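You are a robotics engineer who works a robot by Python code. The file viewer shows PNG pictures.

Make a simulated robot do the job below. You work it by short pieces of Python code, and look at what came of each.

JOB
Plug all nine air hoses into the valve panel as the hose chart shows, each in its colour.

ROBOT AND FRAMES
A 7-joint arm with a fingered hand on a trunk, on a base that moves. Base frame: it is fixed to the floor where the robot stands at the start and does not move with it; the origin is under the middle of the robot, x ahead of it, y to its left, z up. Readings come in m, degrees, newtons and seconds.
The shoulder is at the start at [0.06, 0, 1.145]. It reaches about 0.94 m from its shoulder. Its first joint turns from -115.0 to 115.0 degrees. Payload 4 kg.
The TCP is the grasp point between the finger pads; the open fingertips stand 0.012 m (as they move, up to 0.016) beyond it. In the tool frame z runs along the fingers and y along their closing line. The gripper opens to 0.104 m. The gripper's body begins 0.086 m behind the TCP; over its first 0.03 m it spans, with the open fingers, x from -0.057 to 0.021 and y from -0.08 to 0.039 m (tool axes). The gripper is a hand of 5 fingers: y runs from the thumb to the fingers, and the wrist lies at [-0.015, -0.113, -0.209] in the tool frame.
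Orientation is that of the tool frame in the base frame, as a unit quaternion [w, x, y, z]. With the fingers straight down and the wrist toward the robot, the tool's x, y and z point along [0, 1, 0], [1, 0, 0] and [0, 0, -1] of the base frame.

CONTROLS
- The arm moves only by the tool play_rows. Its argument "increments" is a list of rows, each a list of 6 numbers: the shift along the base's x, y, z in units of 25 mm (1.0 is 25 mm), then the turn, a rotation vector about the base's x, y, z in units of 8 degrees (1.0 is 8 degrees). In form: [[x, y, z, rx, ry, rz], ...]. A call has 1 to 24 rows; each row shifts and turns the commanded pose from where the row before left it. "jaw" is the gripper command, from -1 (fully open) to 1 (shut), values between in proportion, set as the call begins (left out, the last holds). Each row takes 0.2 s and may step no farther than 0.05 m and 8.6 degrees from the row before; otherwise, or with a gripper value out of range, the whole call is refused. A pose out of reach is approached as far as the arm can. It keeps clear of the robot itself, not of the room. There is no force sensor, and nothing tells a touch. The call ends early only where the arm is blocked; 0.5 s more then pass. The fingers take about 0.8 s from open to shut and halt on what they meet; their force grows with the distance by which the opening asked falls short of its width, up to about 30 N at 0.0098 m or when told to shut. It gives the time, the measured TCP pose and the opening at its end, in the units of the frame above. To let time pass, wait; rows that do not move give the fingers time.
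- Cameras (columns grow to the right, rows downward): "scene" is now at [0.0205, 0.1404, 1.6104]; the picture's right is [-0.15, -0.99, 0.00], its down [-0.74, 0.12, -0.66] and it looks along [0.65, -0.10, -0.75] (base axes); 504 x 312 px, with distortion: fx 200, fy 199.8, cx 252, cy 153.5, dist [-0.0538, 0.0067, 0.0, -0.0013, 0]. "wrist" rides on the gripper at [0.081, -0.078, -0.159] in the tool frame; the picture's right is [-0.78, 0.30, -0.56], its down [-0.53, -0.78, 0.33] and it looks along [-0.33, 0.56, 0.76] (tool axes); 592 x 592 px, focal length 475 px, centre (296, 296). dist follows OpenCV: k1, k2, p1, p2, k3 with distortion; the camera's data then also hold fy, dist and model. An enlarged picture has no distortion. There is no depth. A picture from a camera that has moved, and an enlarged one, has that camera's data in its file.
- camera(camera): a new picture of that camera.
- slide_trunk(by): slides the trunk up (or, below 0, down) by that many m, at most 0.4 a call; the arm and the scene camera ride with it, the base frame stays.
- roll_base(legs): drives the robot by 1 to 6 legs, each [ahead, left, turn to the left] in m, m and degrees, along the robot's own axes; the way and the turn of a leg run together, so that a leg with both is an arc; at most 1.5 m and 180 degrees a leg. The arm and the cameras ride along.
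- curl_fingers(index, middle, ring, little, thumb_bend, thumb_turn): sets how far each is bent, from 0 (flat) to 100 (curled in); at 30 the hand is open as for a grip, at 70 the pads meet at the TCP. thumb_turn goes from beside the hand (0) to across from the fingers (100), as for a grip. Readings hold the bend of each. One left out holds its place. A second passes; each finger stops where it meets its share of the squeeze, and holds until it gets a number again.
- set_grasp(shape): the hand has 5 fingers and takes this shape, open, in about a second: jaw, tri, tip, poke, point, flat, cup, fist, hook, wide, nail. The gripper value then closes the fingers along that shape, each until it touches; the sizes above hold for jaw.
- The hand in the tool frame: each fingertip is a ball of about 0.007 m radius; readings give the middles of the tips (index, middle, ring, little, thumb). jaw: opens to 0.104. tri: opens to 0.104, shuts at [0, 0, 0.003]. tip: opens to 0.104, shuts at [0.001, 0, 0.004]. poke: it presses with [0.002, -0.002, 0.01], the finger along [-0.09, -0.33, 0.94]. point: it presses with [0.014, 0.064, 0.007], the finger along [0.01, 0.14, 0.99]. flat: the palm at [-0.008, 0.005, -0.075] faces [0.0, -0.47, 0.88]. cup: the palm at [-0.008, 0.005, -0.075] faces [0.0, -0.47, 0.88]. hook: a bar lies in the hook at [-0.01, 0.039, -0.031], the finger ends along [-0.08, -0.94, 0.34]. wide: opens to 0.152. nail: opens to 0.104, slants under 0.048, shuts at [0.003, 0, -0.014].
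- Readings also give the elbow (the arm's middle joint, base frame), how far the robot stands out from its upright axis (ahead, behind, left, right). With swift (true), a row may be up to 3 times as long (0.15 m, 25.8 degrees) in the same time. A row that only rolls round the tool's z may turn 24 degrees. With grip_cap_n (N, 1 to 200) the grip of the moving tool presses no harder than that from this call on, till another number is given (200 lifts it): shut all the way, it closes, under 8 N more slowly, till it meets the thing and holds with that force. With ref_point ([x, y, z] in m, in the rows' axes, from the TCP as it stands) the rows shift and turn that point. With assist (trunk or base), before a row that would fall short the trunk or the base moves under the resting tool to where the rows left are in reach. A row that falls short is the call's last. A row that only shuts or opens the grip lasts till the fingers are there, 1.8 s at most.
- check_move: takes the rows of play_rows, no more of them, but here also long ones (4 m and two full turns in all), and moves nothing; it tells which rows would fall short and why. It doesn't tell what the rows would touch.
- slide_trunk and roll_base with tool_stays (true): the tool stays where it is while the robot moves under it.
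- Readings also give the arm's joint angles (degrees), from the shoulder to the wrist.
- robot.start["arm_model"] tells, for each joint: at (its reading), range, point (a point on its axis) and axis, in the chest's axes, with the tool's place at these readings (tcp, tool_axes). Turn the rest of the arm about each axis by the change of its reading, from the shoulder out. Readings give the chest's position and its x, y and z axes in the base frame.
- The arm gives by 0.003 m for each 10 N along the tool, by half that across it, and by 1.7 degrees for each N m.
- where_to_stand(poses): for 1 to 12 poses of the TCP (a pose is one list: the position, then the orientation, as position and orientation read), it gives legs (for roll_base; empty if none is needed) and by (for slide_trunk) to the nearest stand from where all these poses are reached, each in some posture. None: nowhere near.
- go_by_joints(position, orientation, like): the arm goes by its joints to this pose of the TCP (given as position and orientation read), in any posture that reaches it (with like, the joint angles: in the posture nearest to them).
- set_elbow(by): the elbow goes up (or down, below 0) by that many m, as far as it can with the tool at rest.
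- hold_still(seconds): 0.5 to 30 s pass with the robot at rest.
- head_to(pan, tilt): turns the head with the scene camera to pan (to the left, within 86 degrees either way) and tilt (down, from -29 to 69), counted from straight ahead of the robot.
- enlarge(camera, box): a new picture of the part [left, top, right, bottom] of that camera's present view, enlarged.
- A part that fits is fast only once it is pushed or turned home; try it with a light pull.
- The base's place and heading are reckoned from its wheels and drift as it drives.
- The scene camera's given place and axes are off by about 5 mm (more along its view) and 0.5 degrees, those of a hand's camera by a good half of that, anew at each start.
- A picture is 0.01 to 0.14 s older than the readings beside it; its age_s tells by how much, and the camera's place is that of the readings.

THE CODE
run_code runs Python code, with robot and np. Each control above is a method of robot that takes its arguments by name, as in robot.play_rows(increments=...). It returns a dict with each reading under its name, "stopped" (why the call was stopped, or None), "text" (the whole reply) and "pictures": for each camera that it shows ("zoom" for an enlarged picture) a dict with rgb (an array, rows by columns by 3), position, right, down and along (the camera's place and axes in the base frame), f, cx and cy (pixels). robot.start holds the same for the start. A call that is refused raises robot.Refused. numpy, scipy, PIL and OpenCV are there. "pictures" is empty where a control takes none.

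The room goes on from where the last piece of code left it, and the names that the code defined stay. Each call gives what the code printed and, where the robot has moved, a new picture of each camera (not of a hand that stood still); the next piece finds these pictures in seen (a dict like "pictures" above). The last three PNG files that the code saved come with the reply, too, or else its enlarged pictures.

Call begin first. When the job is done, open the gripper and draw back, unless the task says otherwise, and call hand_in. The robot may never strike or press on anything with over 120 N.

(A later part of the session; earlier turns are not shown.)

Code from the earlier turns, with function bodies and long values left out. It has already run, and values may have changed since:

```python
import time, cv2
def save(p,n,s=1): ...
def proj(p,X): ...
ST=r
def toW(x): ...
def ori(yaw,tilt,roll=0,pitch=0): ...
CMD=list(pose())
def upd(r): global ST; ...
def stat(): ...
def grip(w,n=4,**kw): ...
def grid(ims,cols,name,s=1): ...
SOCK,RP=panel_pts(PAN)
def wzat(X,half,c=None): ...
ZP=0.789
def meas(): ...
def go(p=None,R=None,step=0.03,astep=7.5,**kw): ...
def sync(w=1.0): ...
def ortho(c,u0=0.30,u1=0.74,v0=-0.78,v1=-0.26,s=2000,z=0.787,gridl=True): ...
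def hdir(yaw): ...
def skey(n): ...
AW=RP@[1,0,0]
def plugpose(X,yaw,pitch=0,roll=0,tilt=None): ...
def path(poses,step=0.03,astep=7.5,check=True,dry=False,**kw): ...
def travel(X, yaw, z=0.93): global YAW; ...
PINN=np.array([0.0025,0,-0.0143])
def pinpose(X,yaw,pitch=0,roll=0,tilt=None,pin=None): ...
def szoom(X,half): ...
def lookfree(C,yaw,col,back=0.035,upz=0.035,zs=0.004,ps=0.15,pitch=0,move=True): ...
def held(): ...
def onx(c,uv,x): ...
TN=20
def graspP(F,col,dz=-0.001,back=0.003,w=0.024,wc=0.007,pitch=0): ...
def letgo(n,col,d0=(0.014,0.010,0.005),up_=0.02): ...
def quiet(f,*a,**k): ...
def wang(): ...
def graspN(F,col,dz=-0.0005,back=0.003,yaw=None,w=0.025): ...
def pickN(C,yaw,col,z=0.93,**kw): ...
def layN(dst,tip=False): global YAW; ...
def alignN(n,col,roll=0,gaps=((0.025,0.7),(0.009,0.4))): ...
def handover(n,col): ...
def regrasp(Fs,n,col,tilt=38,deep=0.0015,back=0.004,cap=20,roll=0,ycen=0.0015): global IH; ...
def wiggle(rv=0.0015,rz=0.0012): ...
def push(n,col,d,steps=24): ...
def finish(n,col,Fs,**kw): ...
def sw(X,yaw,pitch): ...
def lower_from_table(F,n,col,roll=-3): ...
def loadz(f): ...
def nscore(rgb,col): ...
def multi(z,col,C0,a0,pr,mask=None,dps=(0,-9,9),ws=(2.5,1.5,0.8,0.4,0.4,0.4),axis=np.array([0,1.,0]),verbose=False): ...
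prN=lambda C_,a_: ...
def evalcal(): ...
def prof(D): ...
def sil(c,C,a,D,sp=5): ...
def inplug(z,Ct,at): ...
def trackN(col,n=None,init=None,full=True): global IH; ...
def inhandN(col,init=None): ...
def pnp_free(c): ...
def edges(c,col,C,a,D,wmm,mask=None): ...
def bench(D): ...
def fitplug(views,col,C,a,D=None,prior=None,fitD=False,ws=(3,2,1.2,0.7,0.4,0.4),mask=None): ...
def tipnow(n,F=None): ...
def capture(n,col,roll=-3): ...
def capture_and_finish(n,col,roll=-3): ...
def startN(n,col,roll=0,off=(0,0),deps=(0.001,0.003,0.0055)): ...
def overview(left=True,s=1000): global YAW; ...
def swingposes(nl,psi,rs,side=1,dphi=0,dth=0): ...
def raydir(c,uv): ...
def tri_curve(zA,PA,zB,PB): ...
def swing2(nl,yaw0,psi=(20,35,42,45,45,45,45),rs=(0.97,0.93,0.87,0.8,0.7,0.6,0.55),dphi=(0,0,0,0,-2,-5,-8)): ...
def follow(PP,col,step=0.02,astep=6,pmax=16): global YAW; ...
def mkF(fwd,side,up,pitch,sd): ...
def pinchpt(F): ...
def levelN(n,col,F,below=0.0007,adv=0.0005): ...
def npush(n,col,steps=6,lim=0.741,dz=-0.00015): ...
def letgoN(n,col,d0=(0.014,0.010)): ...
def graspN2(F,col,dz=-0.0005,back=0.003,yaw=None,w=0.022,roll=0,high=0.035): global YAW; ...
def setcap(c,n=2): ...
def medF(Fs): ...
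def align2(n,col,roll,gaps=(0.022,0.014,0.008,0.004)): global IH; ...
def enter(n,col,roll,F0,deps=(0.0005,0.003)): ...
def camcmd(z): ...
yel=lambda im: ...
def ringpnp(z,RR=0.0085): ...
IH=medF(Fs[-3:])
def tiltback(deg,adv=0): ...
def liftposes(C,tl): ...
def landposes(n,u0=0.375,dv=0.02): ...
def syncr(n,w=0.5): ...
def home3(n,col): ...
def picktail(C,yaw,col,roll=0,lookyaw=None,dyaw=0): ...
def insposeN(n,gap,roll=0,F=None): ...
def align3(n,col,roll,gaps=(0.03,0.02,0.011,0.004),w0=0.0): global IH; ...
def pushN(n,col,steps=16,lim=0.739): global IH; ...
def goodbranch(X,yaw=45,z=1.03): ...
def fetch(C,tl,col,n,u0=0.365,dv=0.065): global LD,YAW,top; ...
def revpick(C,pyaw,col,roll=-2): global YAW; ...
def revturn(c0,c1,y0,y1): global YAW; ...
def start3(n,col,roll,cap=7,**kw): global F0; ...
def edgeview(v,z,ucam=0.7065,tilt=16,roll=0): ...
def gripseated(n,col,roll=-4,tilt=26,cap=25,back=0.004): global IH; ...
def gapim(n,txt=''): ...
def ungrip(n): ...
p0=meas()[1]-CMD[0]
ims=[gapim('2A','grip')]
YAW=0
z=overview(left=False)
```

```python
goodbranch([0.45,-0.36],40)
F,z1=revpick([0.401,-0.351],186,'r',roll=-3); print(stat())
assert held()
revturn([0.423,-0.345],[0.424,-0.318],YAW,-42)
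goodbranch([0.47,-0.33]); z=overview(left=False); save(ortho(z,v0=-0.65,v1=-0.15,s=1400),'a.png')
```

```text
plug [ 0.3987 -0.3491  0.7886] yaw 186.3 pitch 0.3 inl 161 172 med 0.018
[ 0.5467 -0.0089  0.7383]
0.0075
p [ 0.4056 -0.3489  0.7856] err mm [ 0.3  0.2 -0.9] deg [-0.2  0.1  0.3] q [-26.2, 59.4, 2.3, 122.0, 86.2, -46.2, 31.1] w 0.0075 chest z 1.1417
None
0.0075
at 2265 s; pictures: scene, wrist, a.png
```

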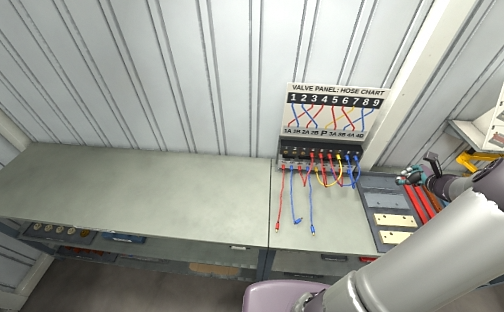

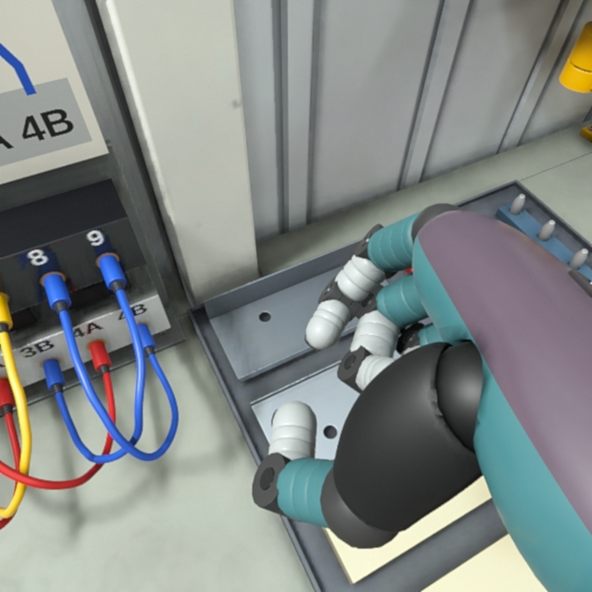

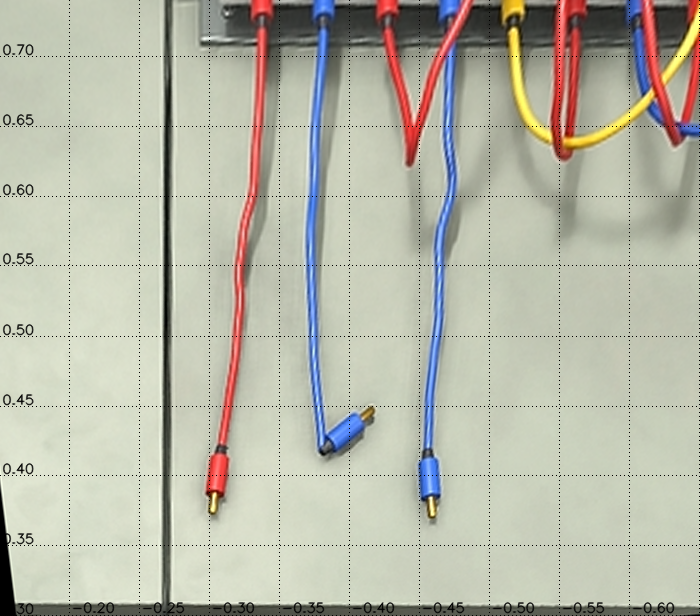

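```python
goodbranch([0.46,-0.34]); print(stat())
F,F2=picktail([0.402,-0.306],172,'r'); print(stat(),toW(ST['elbow']).round(2))
assert F2['pitch']<8, 'tilted'
setcap(16); v3=SOCK[skey('3')][1]
SW=[pinpose([0.402,-0.295,0.83],166,pitch=2)]+swing2('1A',165)
path(SW,dry=True); ims,g=follow(SW,'r'); print(stat())
if g and IH['up']>-3.6:
    ims2,g=follow([pinpose([0.65,-0.275,0.95],7,pitch=12),pinpose([0.65,-0.33,0.955],2,pitch=9),pinpose([0.648,-0.372,0.951],0,pitch=8,roll=-2),pinpose([0.646,v3,0.943],0,pitch=7,roll=-4)],'r',step=0.015,astep=5); ims+=ims2
z=szoom([0.6,-0.42,0.88],55); save(z,'b.png',1.5); grid(ims[-6:],6,'a.png',0.3)
```

```text
p [ 0.4591 -0.3404  1.0329] err mm [ 0.2  1.  -0.7] deg [ 0.1 -0.1  0. ] q [-6.9, 7.8, -2.1, 139.3, 30.7, -18.0, 28.1] w 0.0242 chest z 1.1418
None
plug [ 0.4001 -0.3045  0.7888] yaw 172.0 pitch 0.1 inl 156 159 med 0.013
lag [ 0.4  0.5 -0.6] [-0.4  0.6 -0.1]
nail fwd 2.8 side -0.7 up 0.1 | pitch -0.1 side -2.1 | inl 177/181 w 0.0102
nail fwd 3.0 side -0.6 up 0.1 | pitch 1.5 side -1.1 | inl 170/182 w 0.0104
p [ 0.3994 -0.3032  0.7885] err mm [-1.2  1.4 -1.6] deg [ 0.2  0.  -0.2] q [15.3, 62.1, 10.4, 99.2, -140.1, -46.5, 60.9] w 0.0104 chest z 1.1424
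None [ 0.34 -0.46  1.31]
every row is in reach
fingertips at the last pose, as now bent (base frame): [[0.633, 0.285, 0.94], [0.605, 0.258, 0.967], [0.596, 0.244, 0.963], [0.589, 0.233, 0.959], [0.611, 0.294, 0.94]] 14
nail fwd 3.0 side -0.8 up -0.7 | pitch 2.0 side -2.8 | inl 155/178 w 0.0084
nail fwd 2.8 side -0.8 up -0.9 | pitch 1.3 side -3.3 | inl 169/178 w 0.0084
nail fwd 3.4 side -0.9 up -0.8 | pitch 1.4 side -1.0 | inl 165/177 w 0.0081
nail fwd 3.6 side -0.9 up -0.8 | pitch 2.7 side -0.3 | inl 164/177 w 0.0080
nail fwd 3.5 side -0.8 up -0.8 | pitch 3.1 side -2.0 | inl 161/176 w 0.0081
nail fwd 3.5 side -0.5 up -1.3 | pitch 3.4 side -1.0 | inl 163/178 w 0.0082
nail fwd 3.6 side -0.5 up -1.2 | pitch 3.7 side -0.9 | inl 164/178 w 0.0082
nail fwd 3.6 side -0.6 up -1.1 | pitch 3.3 side -0.8 | inl 149/177 w 0.0082
p [ 0.6561 -0.2223  0.9257] err mm [-0.1  1.8 -2.1] deg [-0.1 -0.  -0.1] q [-13.4, 52.8, 18.0, 91.3, 84.4, -51.6, 1.3] w 0.0082 chest z 1.1418
None
nail fwd 3.6 side -0.5 up -1.1 | pitch 3.8 side -0.9 | inl 159/178 w 0.0082
nail fwd 3.4 side -0.9 up -0.4 | pitch 3.1 side -2.8 | inl 154/177 w 0.0083
nail fwd 3.3 side -0.6 up -1.0 | pitch 4.6 side -2.7 | inl 152/177 w 0.0082
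nail fwd 3.4 side -0.5 up -1.1 | pitch 6.0 side -2.4 | inl 161/178 w 0.0082
at 2301 s; pictures: scene, wrist, b.png, a.png
```

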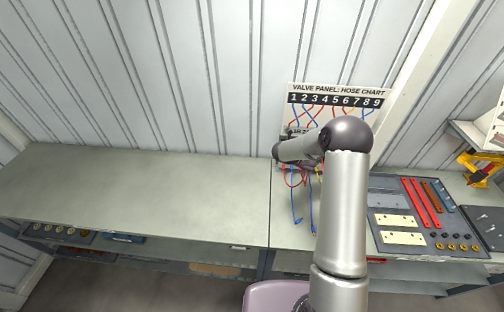

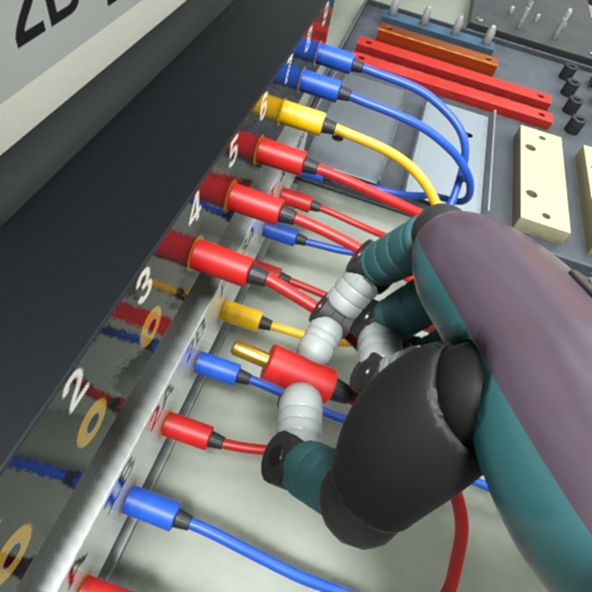

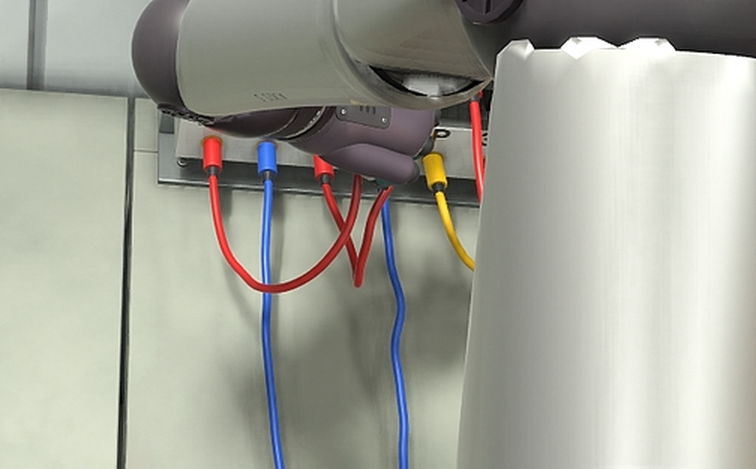

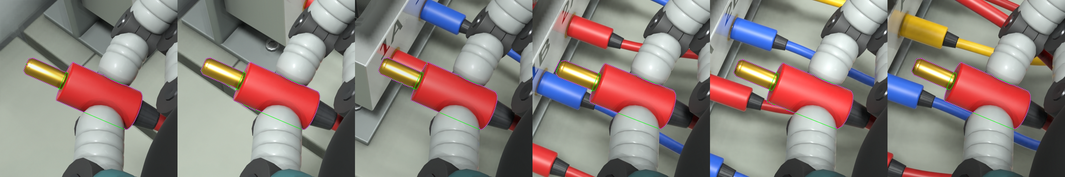

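```python
TWU=19.5; syncr('3',0.6)
g,ims=start3('3','r',-5,cap=None,gaps=(0.034,0.026,0.012,0.004)); print(g)
if g: Fs,ims2=home3('3','r'); ims+=ims2
grid(ims,3,'a.png',0.5); print(stat())
```

```text
rings ['2', '3'] pinch corr [-0.7  0.2  1.1]
  rings ['2', '3'] pinch corr [-0.3 -0.3 -0.1]
nail fwd 3.4 side -0.5 up -1.0 | pitch 6.8 side -2.6 | inl 161/177 w 0.0082
  tip rel socket u -34.3 v -0.2 z 0.3 | yaw 0.2 pitch 6.3
  rings [] pinch corr [0. 0. 0.]
nail fwd 3.4 side -0.5 up -1.0 | pitch 6.5 side -2.6 | inl 154/172 w 0.0082
  tip rel socket u -26.0 v 0.0 z -0.2 | yaw 0.1 pitch 6.0
nail fwd 3.4 side -0.6 up -1.0 | pitch 7.5 side -3.3 | inl 150/168 w 0.0082
  tip rel socket u -12.0 v 0.4 z 0.4 | yaw 0.8 pitch 7.0
nail fwd 3.5 side -0.7 up -0.8 | pitch 6.9 side -3.1 | inl 149/166 w 0.0082
  tip rel socket u -3.9 v 0.1 z -0.1 | yaw -0.3 pitch 6.4
use fwd 3.4 up -1.0 pitch 6.9 side -3.1 camfront at 3mm 0.735
nail fwd 3.4 side -0.7 up -0.8 | pitch 9.2 side -3.8 | inl 99/114 w 0.0082
  cmd 0.5 depth [ 0.6  0.9 -0.3] lag [ 0.1  0.6 -1.4]
nail fwd 3.2 side -0.6 up -0.8 | pitch 9.3 side -2.9 | inl 112/127 w 0.0082
  cmd 3.0 depth [ 2.1  0.8 -0.6] lag [-0.6  0.9 -1.8]
True
  pinch off axis v 0.0 z -3.4
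nail fwd 4.5 side -0.8 up 0.3 | pitch 6.1 side -12.1 | inl 96/111 w 0.0062
  depth [4.3 2.4 0.8] lag [-0.9 -1.7 -2.6] world pitch 4.8 yaw 8.9
3.9/1.0[f2.1 u-1.4 p-4 s0] 6.8/-0.6[f1.9 u-1.4 p-3 s-0] 6.7/0.9[f1.8 u-1.6 p-3 s-0] 6.8/2.2[f1.8 u-1.6 p-3 s-0] 7.7/2.3[f1.2 u-1.3 p-4 s-1] t8.9/2.3[f0.9 u-1.5 p-5 s-2] 9.0/3.4[f0.7 u-1.4 p-5 s-2] w9.6/2.8[f0.7 u-1.4 p-5 s-2] 10.2/3.8[f0.7 u-1.3 p-5 s-2] w10.6/3.4[f0.7 u-1.3 p-5 s-2] 9.7/5.7[f0.7 u-1.2 p-5 s-2] w12.7/2.8[f0.8 u-1.2 p-6 s-2] t12.4/4.6[f0.9 u-0.8 p-7 s-2] w13.6/3.4[f0.9 u-1.1 p-7 s-2] 13.6/4.9[f0.9 u-1.0 p-7 s-2]
3 depth 13.3 v 0.7 z -0.1 yaw -1.5 pitch 1.3 inl 91/91
p [ 0.6548 -0.4142  0.9626] err mm [-0.2 -0.  -1. ] deg [-0.   0.2  0. ] q [2.4, 46.5, 15.9, 92.0, 97.8, -51.8, -11.3] w 0.0217 chest z 1.144
None
at 2331 s; pictures: scene, wrist, a.png
```

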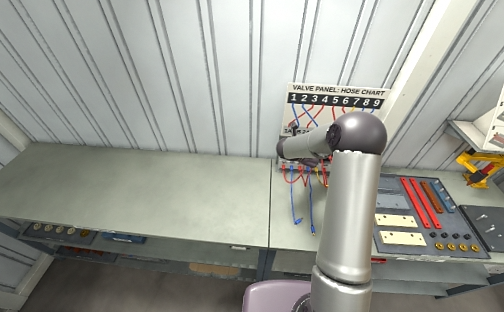

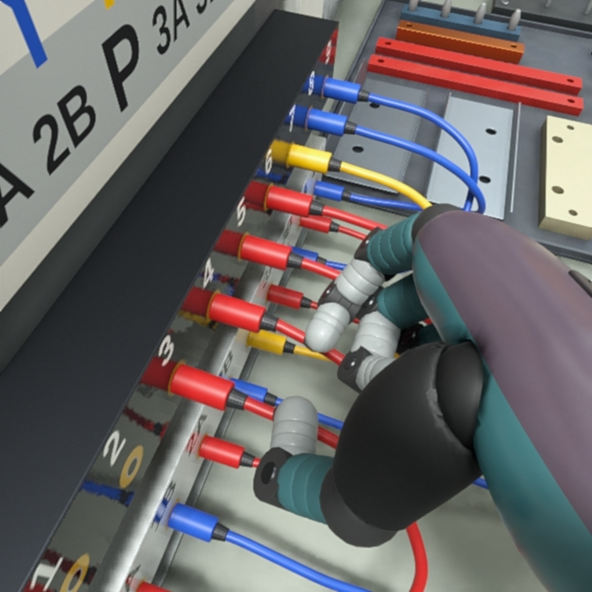

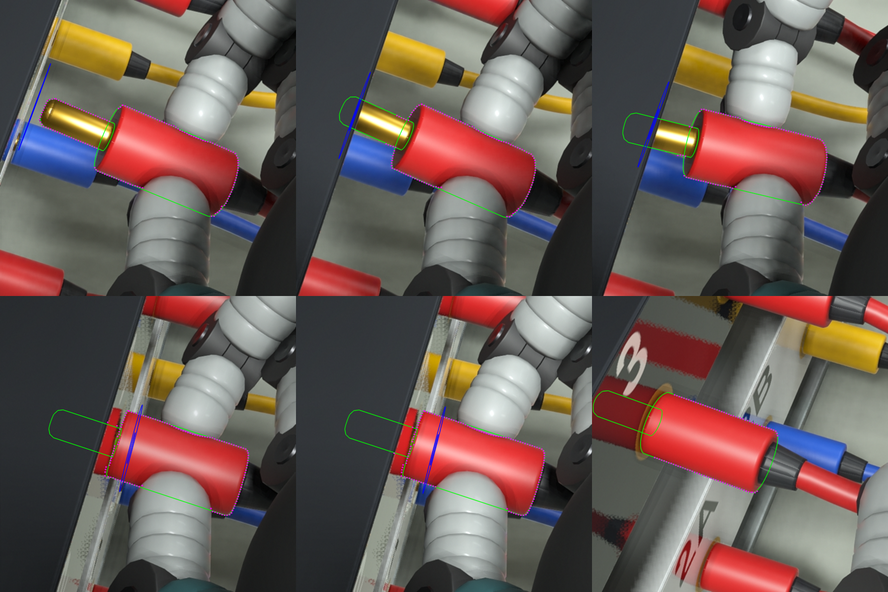

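```python
def edgecheck(v,z,names,ucam=0.7065,tilt=16,roll=0,half=34):
    go(*edgeview(v,z,ucam,tilt,roll),step=0.015); c=sync(); ims=[]
    for n in names:
        uv=proj(c,SOCK[skey(n)]-AW*0.005)
        if 0<uv[0]<592 and 0<uv[1]<592:
            hf=half*0.2/np.linalg.norm(c['position']-SOCK[skey(n)]); zz=wzat(SOCK[skey(n)]-AW*0.005,hf,c); im=zz['rgb'].copy(); cv2.putText(im,n,(10,50),0,1.6,(255,255,255),3); ims.append(im)
    return ims
go(CMD[0]+[0,0,0.02]); ims=edgecheck(-0.42,0.985,['3','4','5','6'])
ims+=edgecheck(-0.58,0.985,['7','8','9','4B']); grid(ims,4,'a.png',0.5)
```

```text
at 2336 s; pictures: scene, wrist, a.png
```

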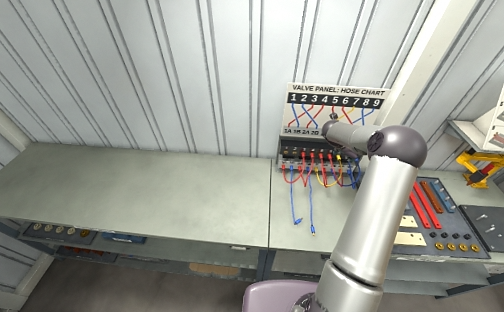

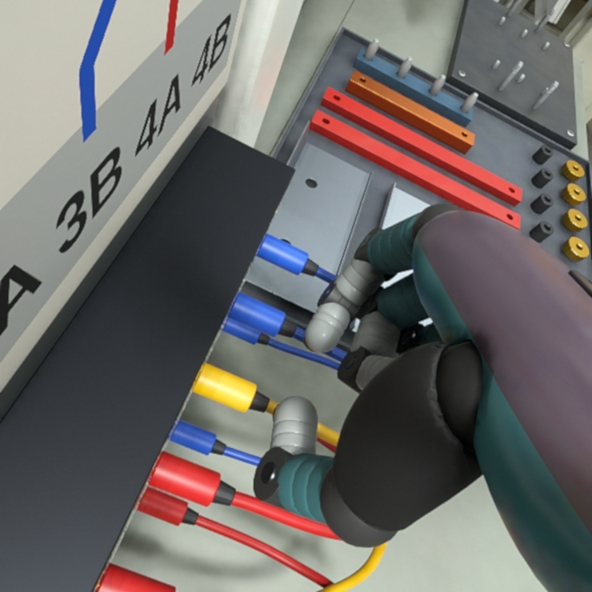

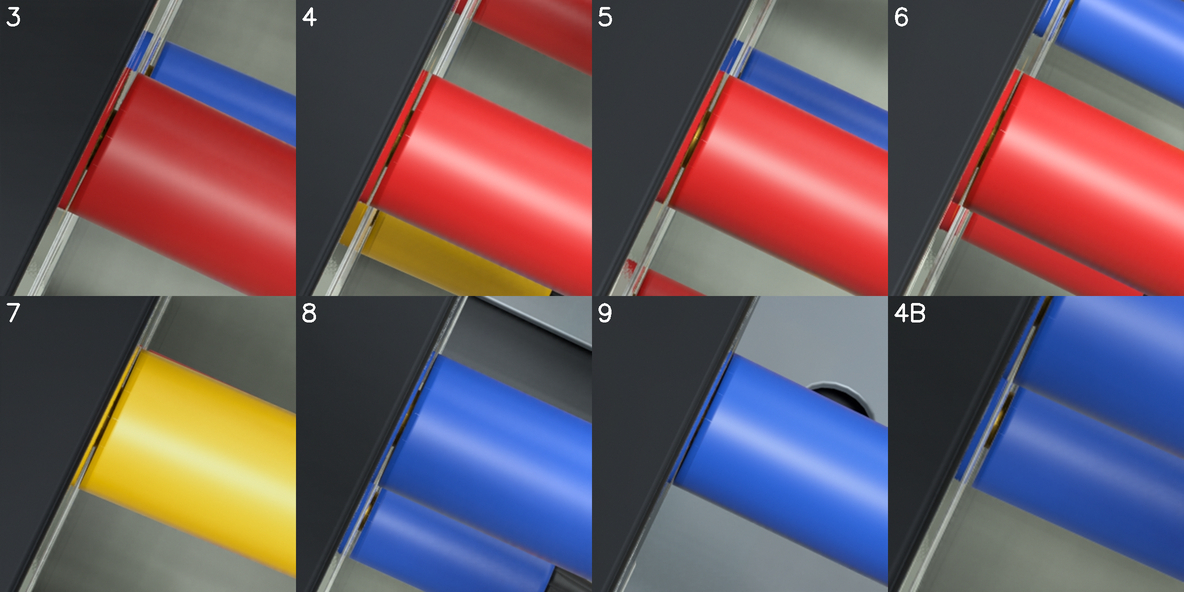

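```python
go(CMD[0]+[-0.05,0,0.04]); YAW=0
goodbranch([0.46,-0.48]); print(stat())
F,F2=picktail([0.401,-0.457],184,'b',dyaw=-3); print(stat(),toW(ST['elbow']).round(2))
assert F2['pitch']<8, 'tilted'
setcap(16); v2=SOCK[skey('2')][1]
SW=[pinpose([0.402,-0.452,0.835],172,pitch=2)]+swing2('2B',170,psi=(28,40,46,48,48,48,48),rs=(0.955,0.915,0.855,0.785,0.69,0.6,0.55))
path(SW,dry=True); ims,g=follow(SW[:5],'b'); print(stat())
z=szoom([0.6,-0.42,0.88],55); save(z,'b.png',1.5); grid(ims[-6:],6,'a.png',0.3)
```

```text
p [ 0.4551 -0.4804  1.0328] err mm [-3.8  2.1 -0.1] deg [-0.2  0.   0.1] q [80.4, 19.8, 59.2, 134.9, -0.1, -12.2, 26.4] w 0.0217 chest z 1.1419
None
plug [ 0.3987 -0.4567  0.7892] yaw 184.0 pitch 0.0 inl 181 183 med 0.010
lag [-0.5  0.5  0.6] [-0.   0.8  0.1]
nail fwd 3.2 side -0.7 up -0.4 | pitch -1.3 side -0.4 | inl 176/179 w 0.0087
nail fwd 3.4 side -0.7 up -0.5 | pitch -0.1 side -0.6 | inl 173/179 w 0.0090
p [ 0.3983 -0.4561  0.7897] err mm [-0.8  0.4 -0.7] deg [ 0.1  0.  -0. ] q [65.6, 91.7, 66.6, 88.5, -47.7, 74.0, -76.5] w 0.009 chest z 1.1324
None [ 0.19 -0.69  1.12]
every row is in reach
fingertips at the last pose, as now bent (base frame): [[0.724, 0.197, 0.953], [0.695, 0.163, 0.973], [0.686, 0.148, 0.968], [0.678, 0.138, 0.965], [0.702, 0.198, 0.945]] 14
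nail fwd 5.9 side -1.7 up 0.1 | pitch 8.0 side -8.4 | inl 159/177 w 0.0055
nail fwd 6.3 side -1.3 up -0.6 | pitch 8.1 side -2.6 | inl 158/177 w 0.0057
nail fwd 6.5 side -1.6 up -1.3 | pitch 7.3 side -3.0 | inl 151/173 w 0.0058
nail fwd 6.6 side -1.7 up -1.1 | pitch 8.6 side -2.9 | inl 149/174 w 0.0057
nail fwd 6.8 side -1.6 up -1.6 | pitch 10.1 side -2.7 | inl 147/174 w 0.0055
p [ 0.565  -0.321   0.9661] err mm [-1.3  0.2 -0.4] deg [-0.   0.1 -0.1] q [68.5, 83.5, 68.9, 120.9, -3.2, -26.9, -7.8] w 0.0055 chest z 1.1325
None
at 2362 s; pictures: scene, wrist, b.png, a.png
```

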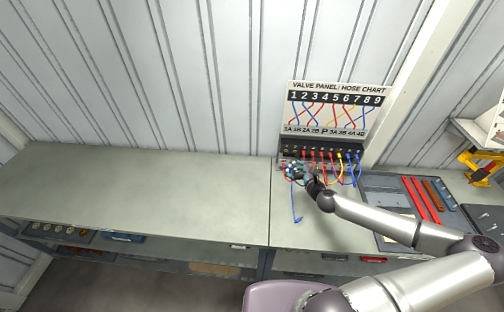

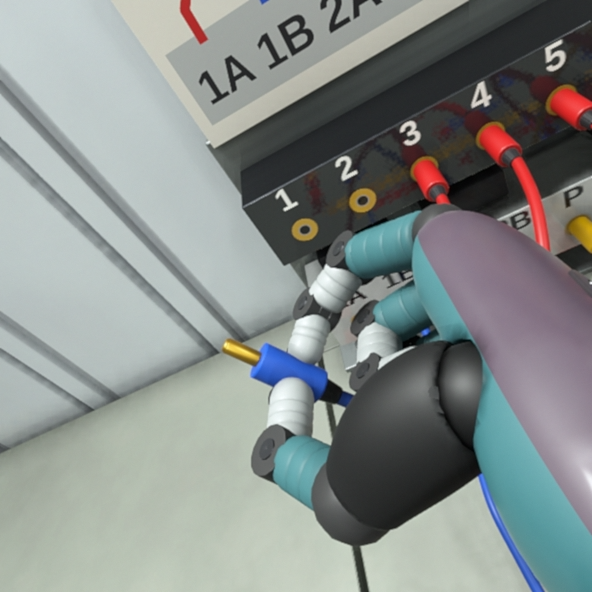

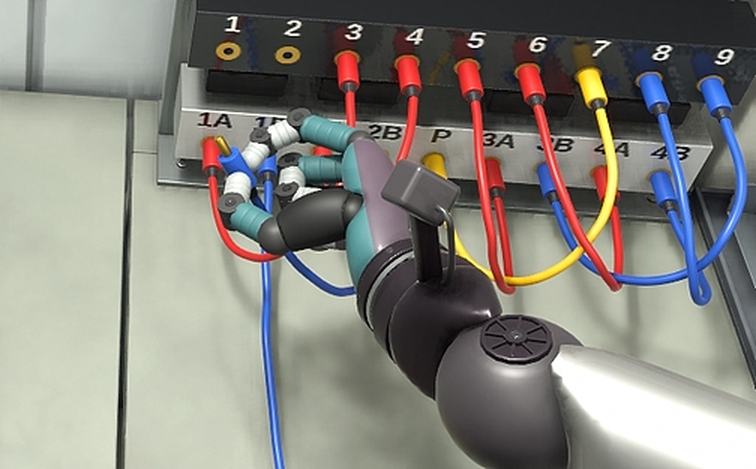

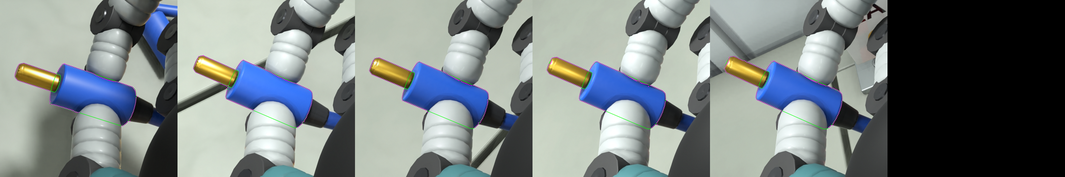

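```python
print(ST['fingertips'],ST['bend'])
ims,g=follow(SW[5:7],'b',step=0.015,astep=5); print(ST['fingertips'][0],ST['fingertips'][4])
if g:
    ims2,g=follow([pinpose([0.648,-0.362,0.943],12,pitch=13,roll=-2)],'b',step=0.012,astep=4); ims+=ims2; print(ST['fingertips'][0],ST['fingertips'][4])
z=szoom([0.6,-0.42,0.88],55); save(z,'b.png',1.5); grid(ims,3,'a.png',0.5); print(stat())
```

```text
[[0.0074, 0.009, -0.013], [-0.0086, -0.0022, -0.0585], [-0.0246, -0.0036, -0.0653], [-0.0367, -0.0062, -0.0705], [0.0061, -0.013, -0.0151]] [75.0, 100.0, 100.0, 100.0, 50.0, 100.0]
nail fwd 7.0 side -1.6 up -1.6 | pitch 10.4 side -2.1 | inl 146/174 w 0.0055
nail fwd 7.1 side -1.7 up -1.3 | pitch 9.6 side -1.4 | inl 142/173 w 0.0055
[0.0074, 0.009, -0.013] [0.0075, -0.0128, -0.0154]
nail fwd 5.9 side -1.3 up -2.4 | pitch 5.2 side 9.7 | inl 146/170 w 0.0054
[0.0041, 0.0077, -0.014] [0.0075, -0.0128, -0.0154]
p [ 0.6527 -0.36    0.9302] err mm [-1.   1.3  0.5] deg [-0.2  0.   0.2] q [30.1, 74.7, 67.6, 95.6, 55.9, -84.2, -18.7] w 0.0054 chest z 1.1392
None
at 2368 s; pictures: scene, wrist, b.png, a.png
```

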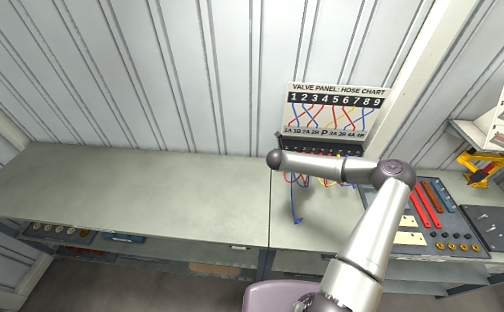

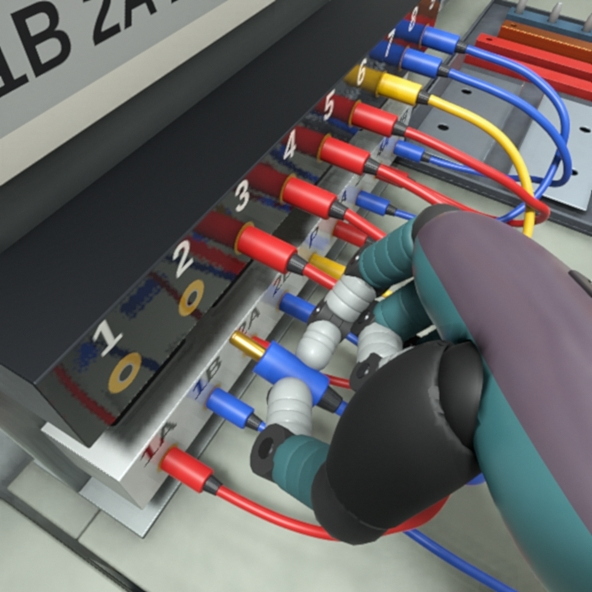

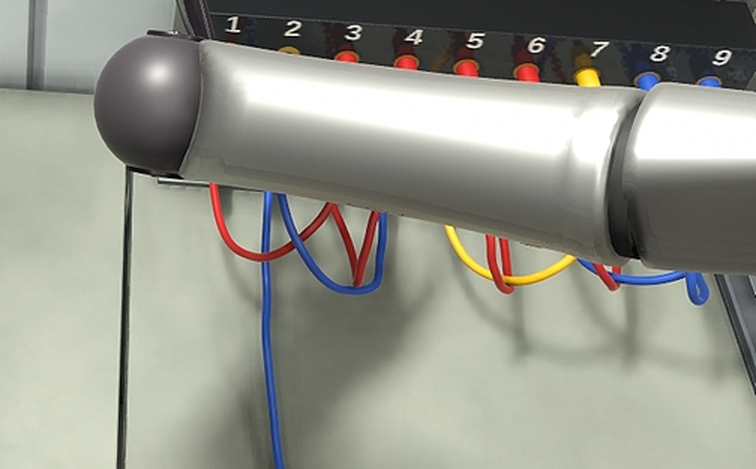

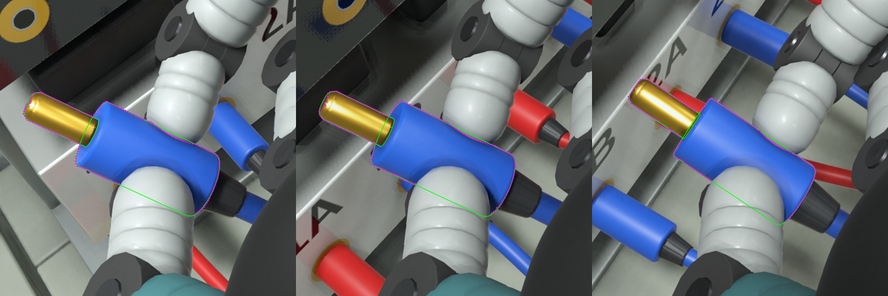

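```python
setcap(26,4); F=trackN('b'); print(ST['fingertips'][0],ST['fingertips'][4]); ims=[F['im']]
ims2,g=follow([pinpose([0.646,-0.37,0.942],3,pitch=9,roll=-4)],'b',step=0.008,astep=3); ims+=ims2; print(ST['fingertips'][0],ST['fingertips'][4])
grid(ims,2,'a.png',0.6)
```

```text
nail fwd 5.8 side -1.2 up -2.1 | pitch 5.6 side 8.4 | inl 147/170 w 0.0052
[0.0041, 0.0077, -0.014] [0.0075, -0.0128, -0.0154]
nail fwd 5.6 side -1.0 up -2.4 | pitch 5.9 side 7.1 | inl 150/166 w 0.0050
[0.0042, 0.0097, -0.0132] [0.0054, -0.0121, -0.0146]
at 2370 s; pictures: scene, wrist, a.png
```

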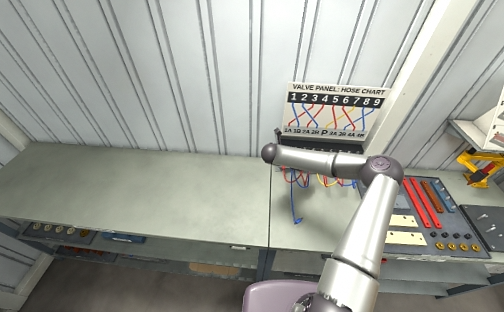

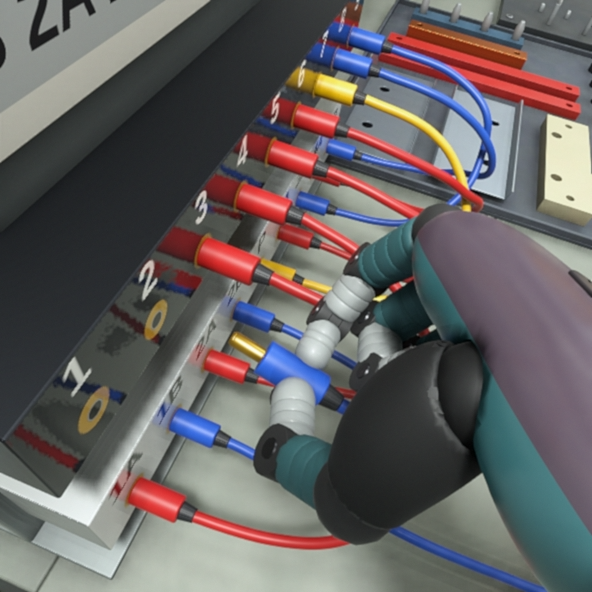

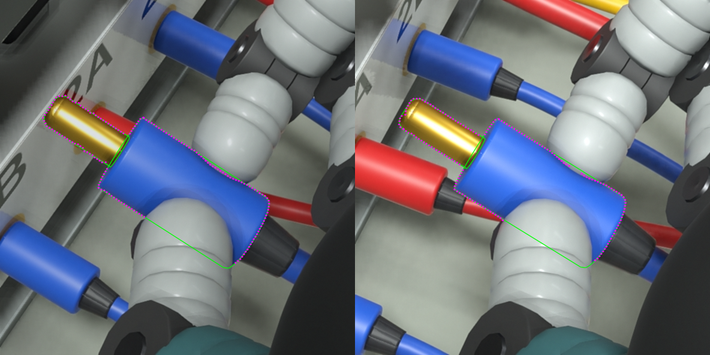

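```python
TWU=18.5; syncr('2',0.6)
g,ims=start3('2','b',-5,cap=None,gaps=(0.034,0.024,0.012,0.004)); print(g)
grid(ims,2,'a.png',0.6); print(stat())
```

```text
rings ['1', '2'] pinch corr [-0.3 -0.2  0.9]
  rings ['1', '2'] pinch corr [0.3 0.5 0.4]
nail fwd 5.3 side -1.1 up -2.7 | pitch 5.2 side 6.1 | inl 153/170 w 0.0048
  tip rel socket u -34.0 v 1.0 z -0.3 | yaw 1.1 pitch 3.6
  rings ['1', '2'] pinch corr [-0.8 -0.5 -0.1]
nail fwd 4.4 side -1.2 up -3.1 | pitch 6.4 side -0.2 | inl 146/166 w 0.0045
  tip rel socket u -25.8 v 2.5 z -0.1 | yaw 6.3 pitch 4.7
nail fwd 4.0 side -1.3 up -3.3 | pitch 6.1 side -3.4 | inl 143/163 w 0.0044
  tip rel socket u -12.5 v 1.5 z -0.5 | yaw 3.2 pitch 4.3
nail fwd 4.1 side -1.4 up -3.2 | pitch 7.1 side -4.0 | inl 134/158 w 0.0044
  tip rel socket u -4.0 v 0.5 z 0.6 | yaw 0.7 pitch 5.5
use fwd 4.1 up -3.2 pitch 6.4 side -3.4 camfront at 3mm 0.737
nail fwd 4.2 side -1.7 up -2.6 | pitch 7.5 side -4.3 | inl 95/107 w 0.0044
  cmd 0.5 depth [0.6 0.7 0. ] lag [-0.  -0.3 -0.9]
nail fwd 4.3 side -1.6 up -2.6 | pitch 7.5 side -4.2 | inl 93/105 w 0.0044
  cmd 3.0 depth [2.1 1.  0.7] lag [-1.1  0.1 -0.2]
True
p [ 0.6836 -0.3739  0.9237] err mm [-0.4 -0.2 -0.4] deg [-0.1  0.4  0.1] q [17.2, 78.9, 67.1, 68.0, 70.6, -97.2, -31.7] w 0.0044 chest z 1.1393
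None
at 2377 s; pictures: scene, wrist, a.png
```

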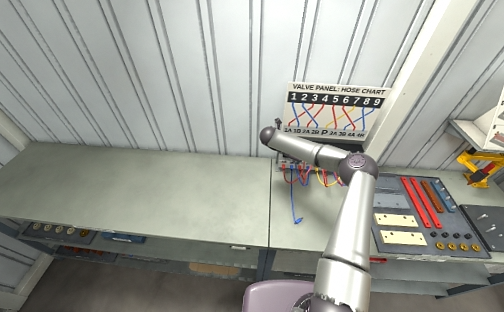

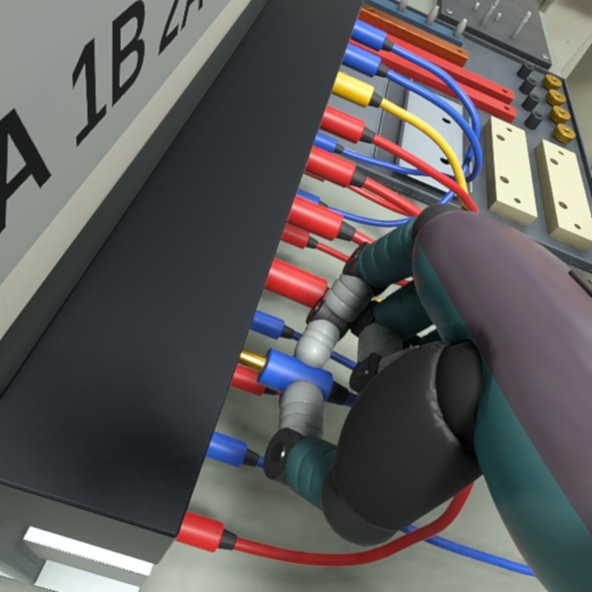

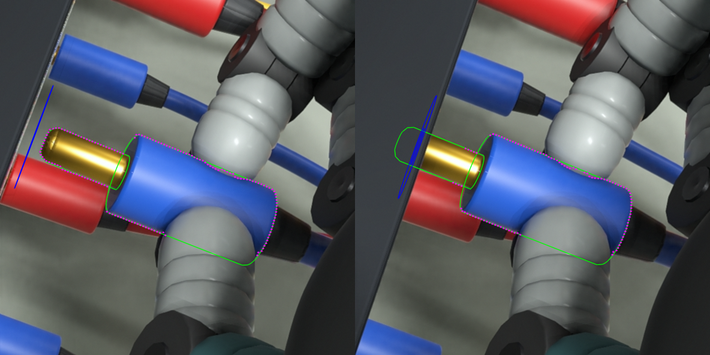

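```python
Fs,ims=home3('2','b'); print(stat())
if Fs is not None:
    go(CMD[0]+[0,0,0.02]); ims+=edgecheck(-0.37,0.985,['2','3','2B','1B'])
    go(CMD[0]+[-0.06,0.0,0.05]); YAW=0; goodbranch([0.48,-0.45])
    z=overview(left=False); save(ortho(z,v0=-0.65,v1=-0.15,s=1400),'b.png')
grid(ims,4,'a.png',0.5)
```

```text
pinch off axis v -0.0 z -2.6
nail fwd 3.7 side -1.3 up -3.7 | pitch 3.7 side -3.3 | inl 93/102 w 0.0043
  depth [ 3.8  0.8 -0. ] lag [-0.1  0.8 -0.5] world pitch 2.3 yaw -0.3
5.4/-0.1[f3.0 u-4.0 p-6 s-4] 6.4/0.4[f3.0 u-4.1 p-6 s-4] 7.5/0.7[f2.9 u-4.2 p-6 s-4] 8.8/0.8[f2.8 u-4.1 p-5 s-2] 9.2/1.9[f2.7 u-4.0 p-5 s-2] 10.0/2.4[f2.6 u-4.1 p-5 s-3] t11.2/2.2[f1.9 u-4.8 p-6 s-4] 12.1/2.7[f1.8 u-5.1 p-6 s-4] 13.3/3.0[f1.7 u-5.3 p-6 s-4] t13.3/4.4[f1.6 u-5.8 p-8 s-4]
2 depth 13.5 v 0.0 z 0.1 yaw -0.2 pitch 0.7 inl 90/91
p [ 0.6553 -0.371   0.9634] err mm [-0.   1.1 -0.1] deg [ 0.2  0.1 -0. ] q [28.1, 72.3, 70.5, 90.2, 64.6, -91.1, -16.0] w 0.0214 chest z 1.1384
None
at 2402 s; pictures: scene, wrist, b.png, a.png
```

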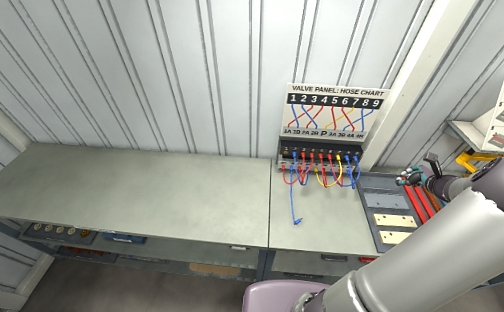

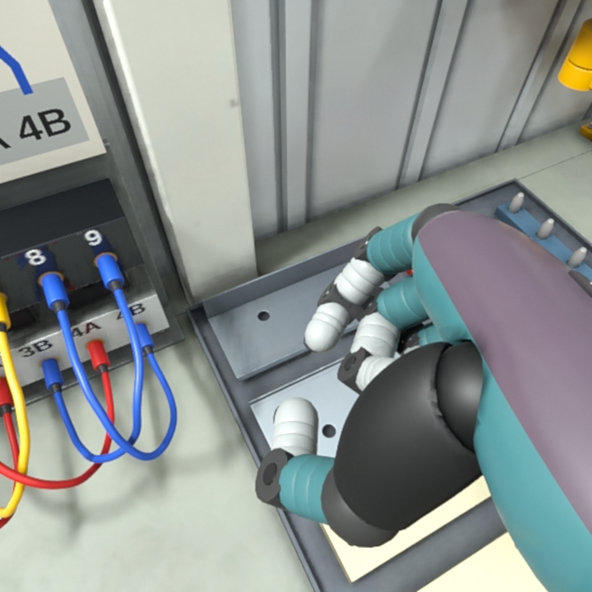

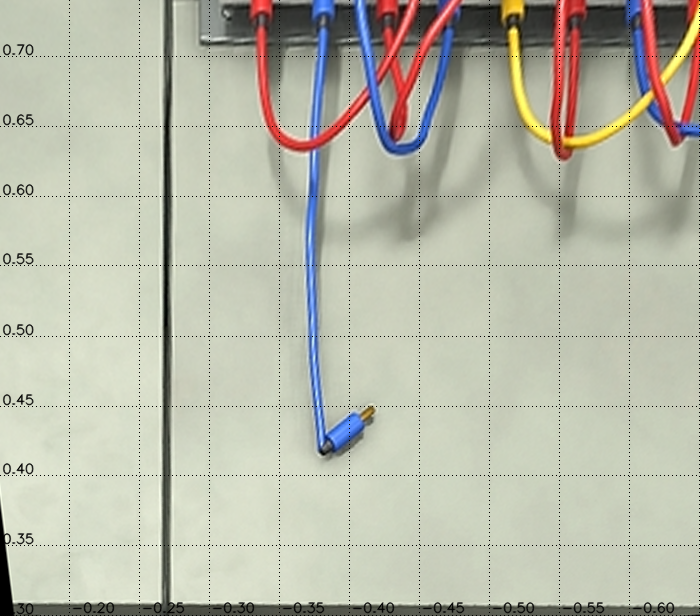

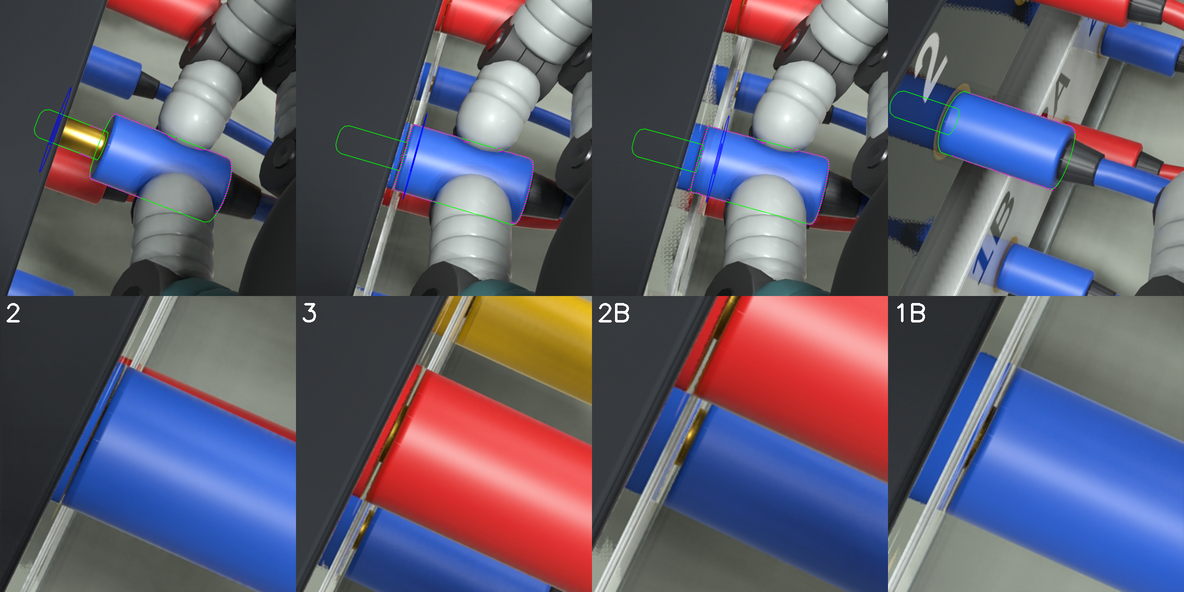

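```python
def revpick(C,pyaw,col,roll=-2,fw=0.0,w=0.022):
    global YAW
    C=np.array([C[0],C[1],ZP]); hy=(pyaw-180+90)%360-90
    if abs(hy-YAW)>60: travel(C-hdir(hy)*0.04,(hy+YAW)/2,z=1.0)
    travel(C-hdir(hy)*0.04,hy,z=0.93); go(*plugpose(C-hdir(hy)*0.04+[0,0,0.045],hy,tilt=25))
    F=lookfree(C,hy+180,col,zs=0.001,move=False); assert F['inl']>90
    yw=F['yaw']-180; R=ori(yw,TN,roll=roll); G=F['C']+F['a']*fw; G[2]=max(G[2],ZP)+0.0003
    grip(w,n=2,grip_cap_n=200); go(G+[0,0,0.03]-R@PINN,R); sync(0.5); go(G+[0,0,0.008]-R@PINN,R,step=0.01); go(G+[0,0,-0.0005]-R@PINN,R,step=0.005); print((meas()[1]-CMD[0])*1e3)
    setcap(6,5); go(CMD[0]+[0,0,0.012],step=0.008); setcap(12); z1=wzat(G+[0,0,0.015],90); print(ST['grip_width']); YAW=yw
    return F,z1
goodbranch([0.47,-0.42],60)
F,z1=revpick([0.432,-0.399],-48,'b',fw=0.006,w=0.021); grid([F['im'],z1['rgb']],2,'a.png',0.5); print(stat())
```

```text
plug [ 0.4308 -0.3959  0.7886] yaw 309.0 pitch -0.3 inl 164 170 med 0.013
[-0.9287 -0.009   0.7291]
0.0088
p [ 0.4327 -0.3985  0.7865] err mm [-0.7 -0.2 -0. ] deg [-0.  -0.  -0.3] q [47.2, 65.1, 25.1, 106.7, -128.1, -26.1, 62.4] w 0.0088 chest z 1.1444
None
at 2417 s; pictures: scene, wrist, a.png
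```

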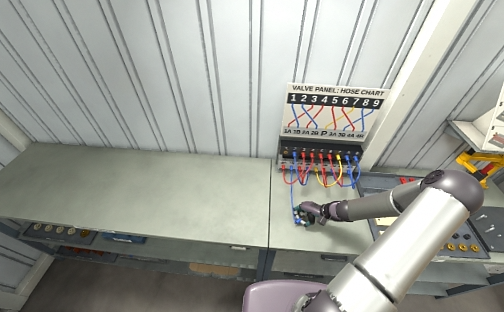

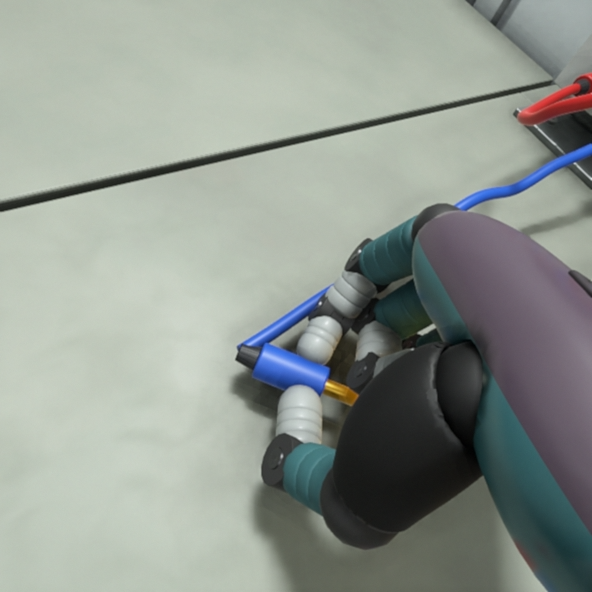

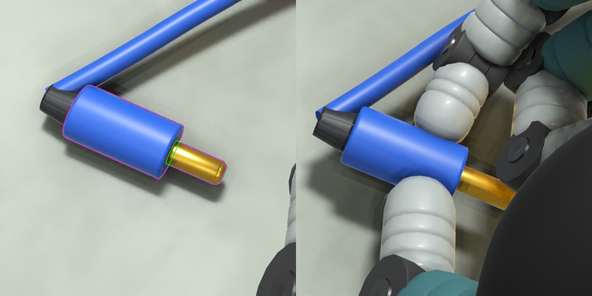

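```python
def revturn(c0,c1,y0,y1,L=0.022):
    global YAW
    n=int(np.ceil(abs(y1-y0)/22)); P=[]
    for i in range(1,n+1):
        s=i/n; y=y0+(y1-y0)*s; c=np.r_[np.array(c0)*(1-s)+np.array(c1)*s,0.806]; P.append(pinpose(c-L*hdir(y),y))
    P.append(pinpose(np.r_[c1,ZP+0.0005]-L*hdir(y1),y1)); path(P,step=0.012); YAW=y1
    print(ST['grip_width']); upd(robot.hold_still(seconds=0.5)); grip(0.024,n=3,grip_cap_n=200); go(CMD[0]+[0,0,0.015],step=0.008); go(CMD[0]+[0,0,0.1])
revturn([0.419,-0.380],[0.422,-0.385],YAW,-22,L=0.028)
goodbranch([0.47,-0.42]); z=overview(left=False); save(ortho(z,v0=-0.65,v1=-0.15,s=1400),'a.png')
```

```text
0.0078
at 2439 s; pictures: scene, wrist, a.png
```

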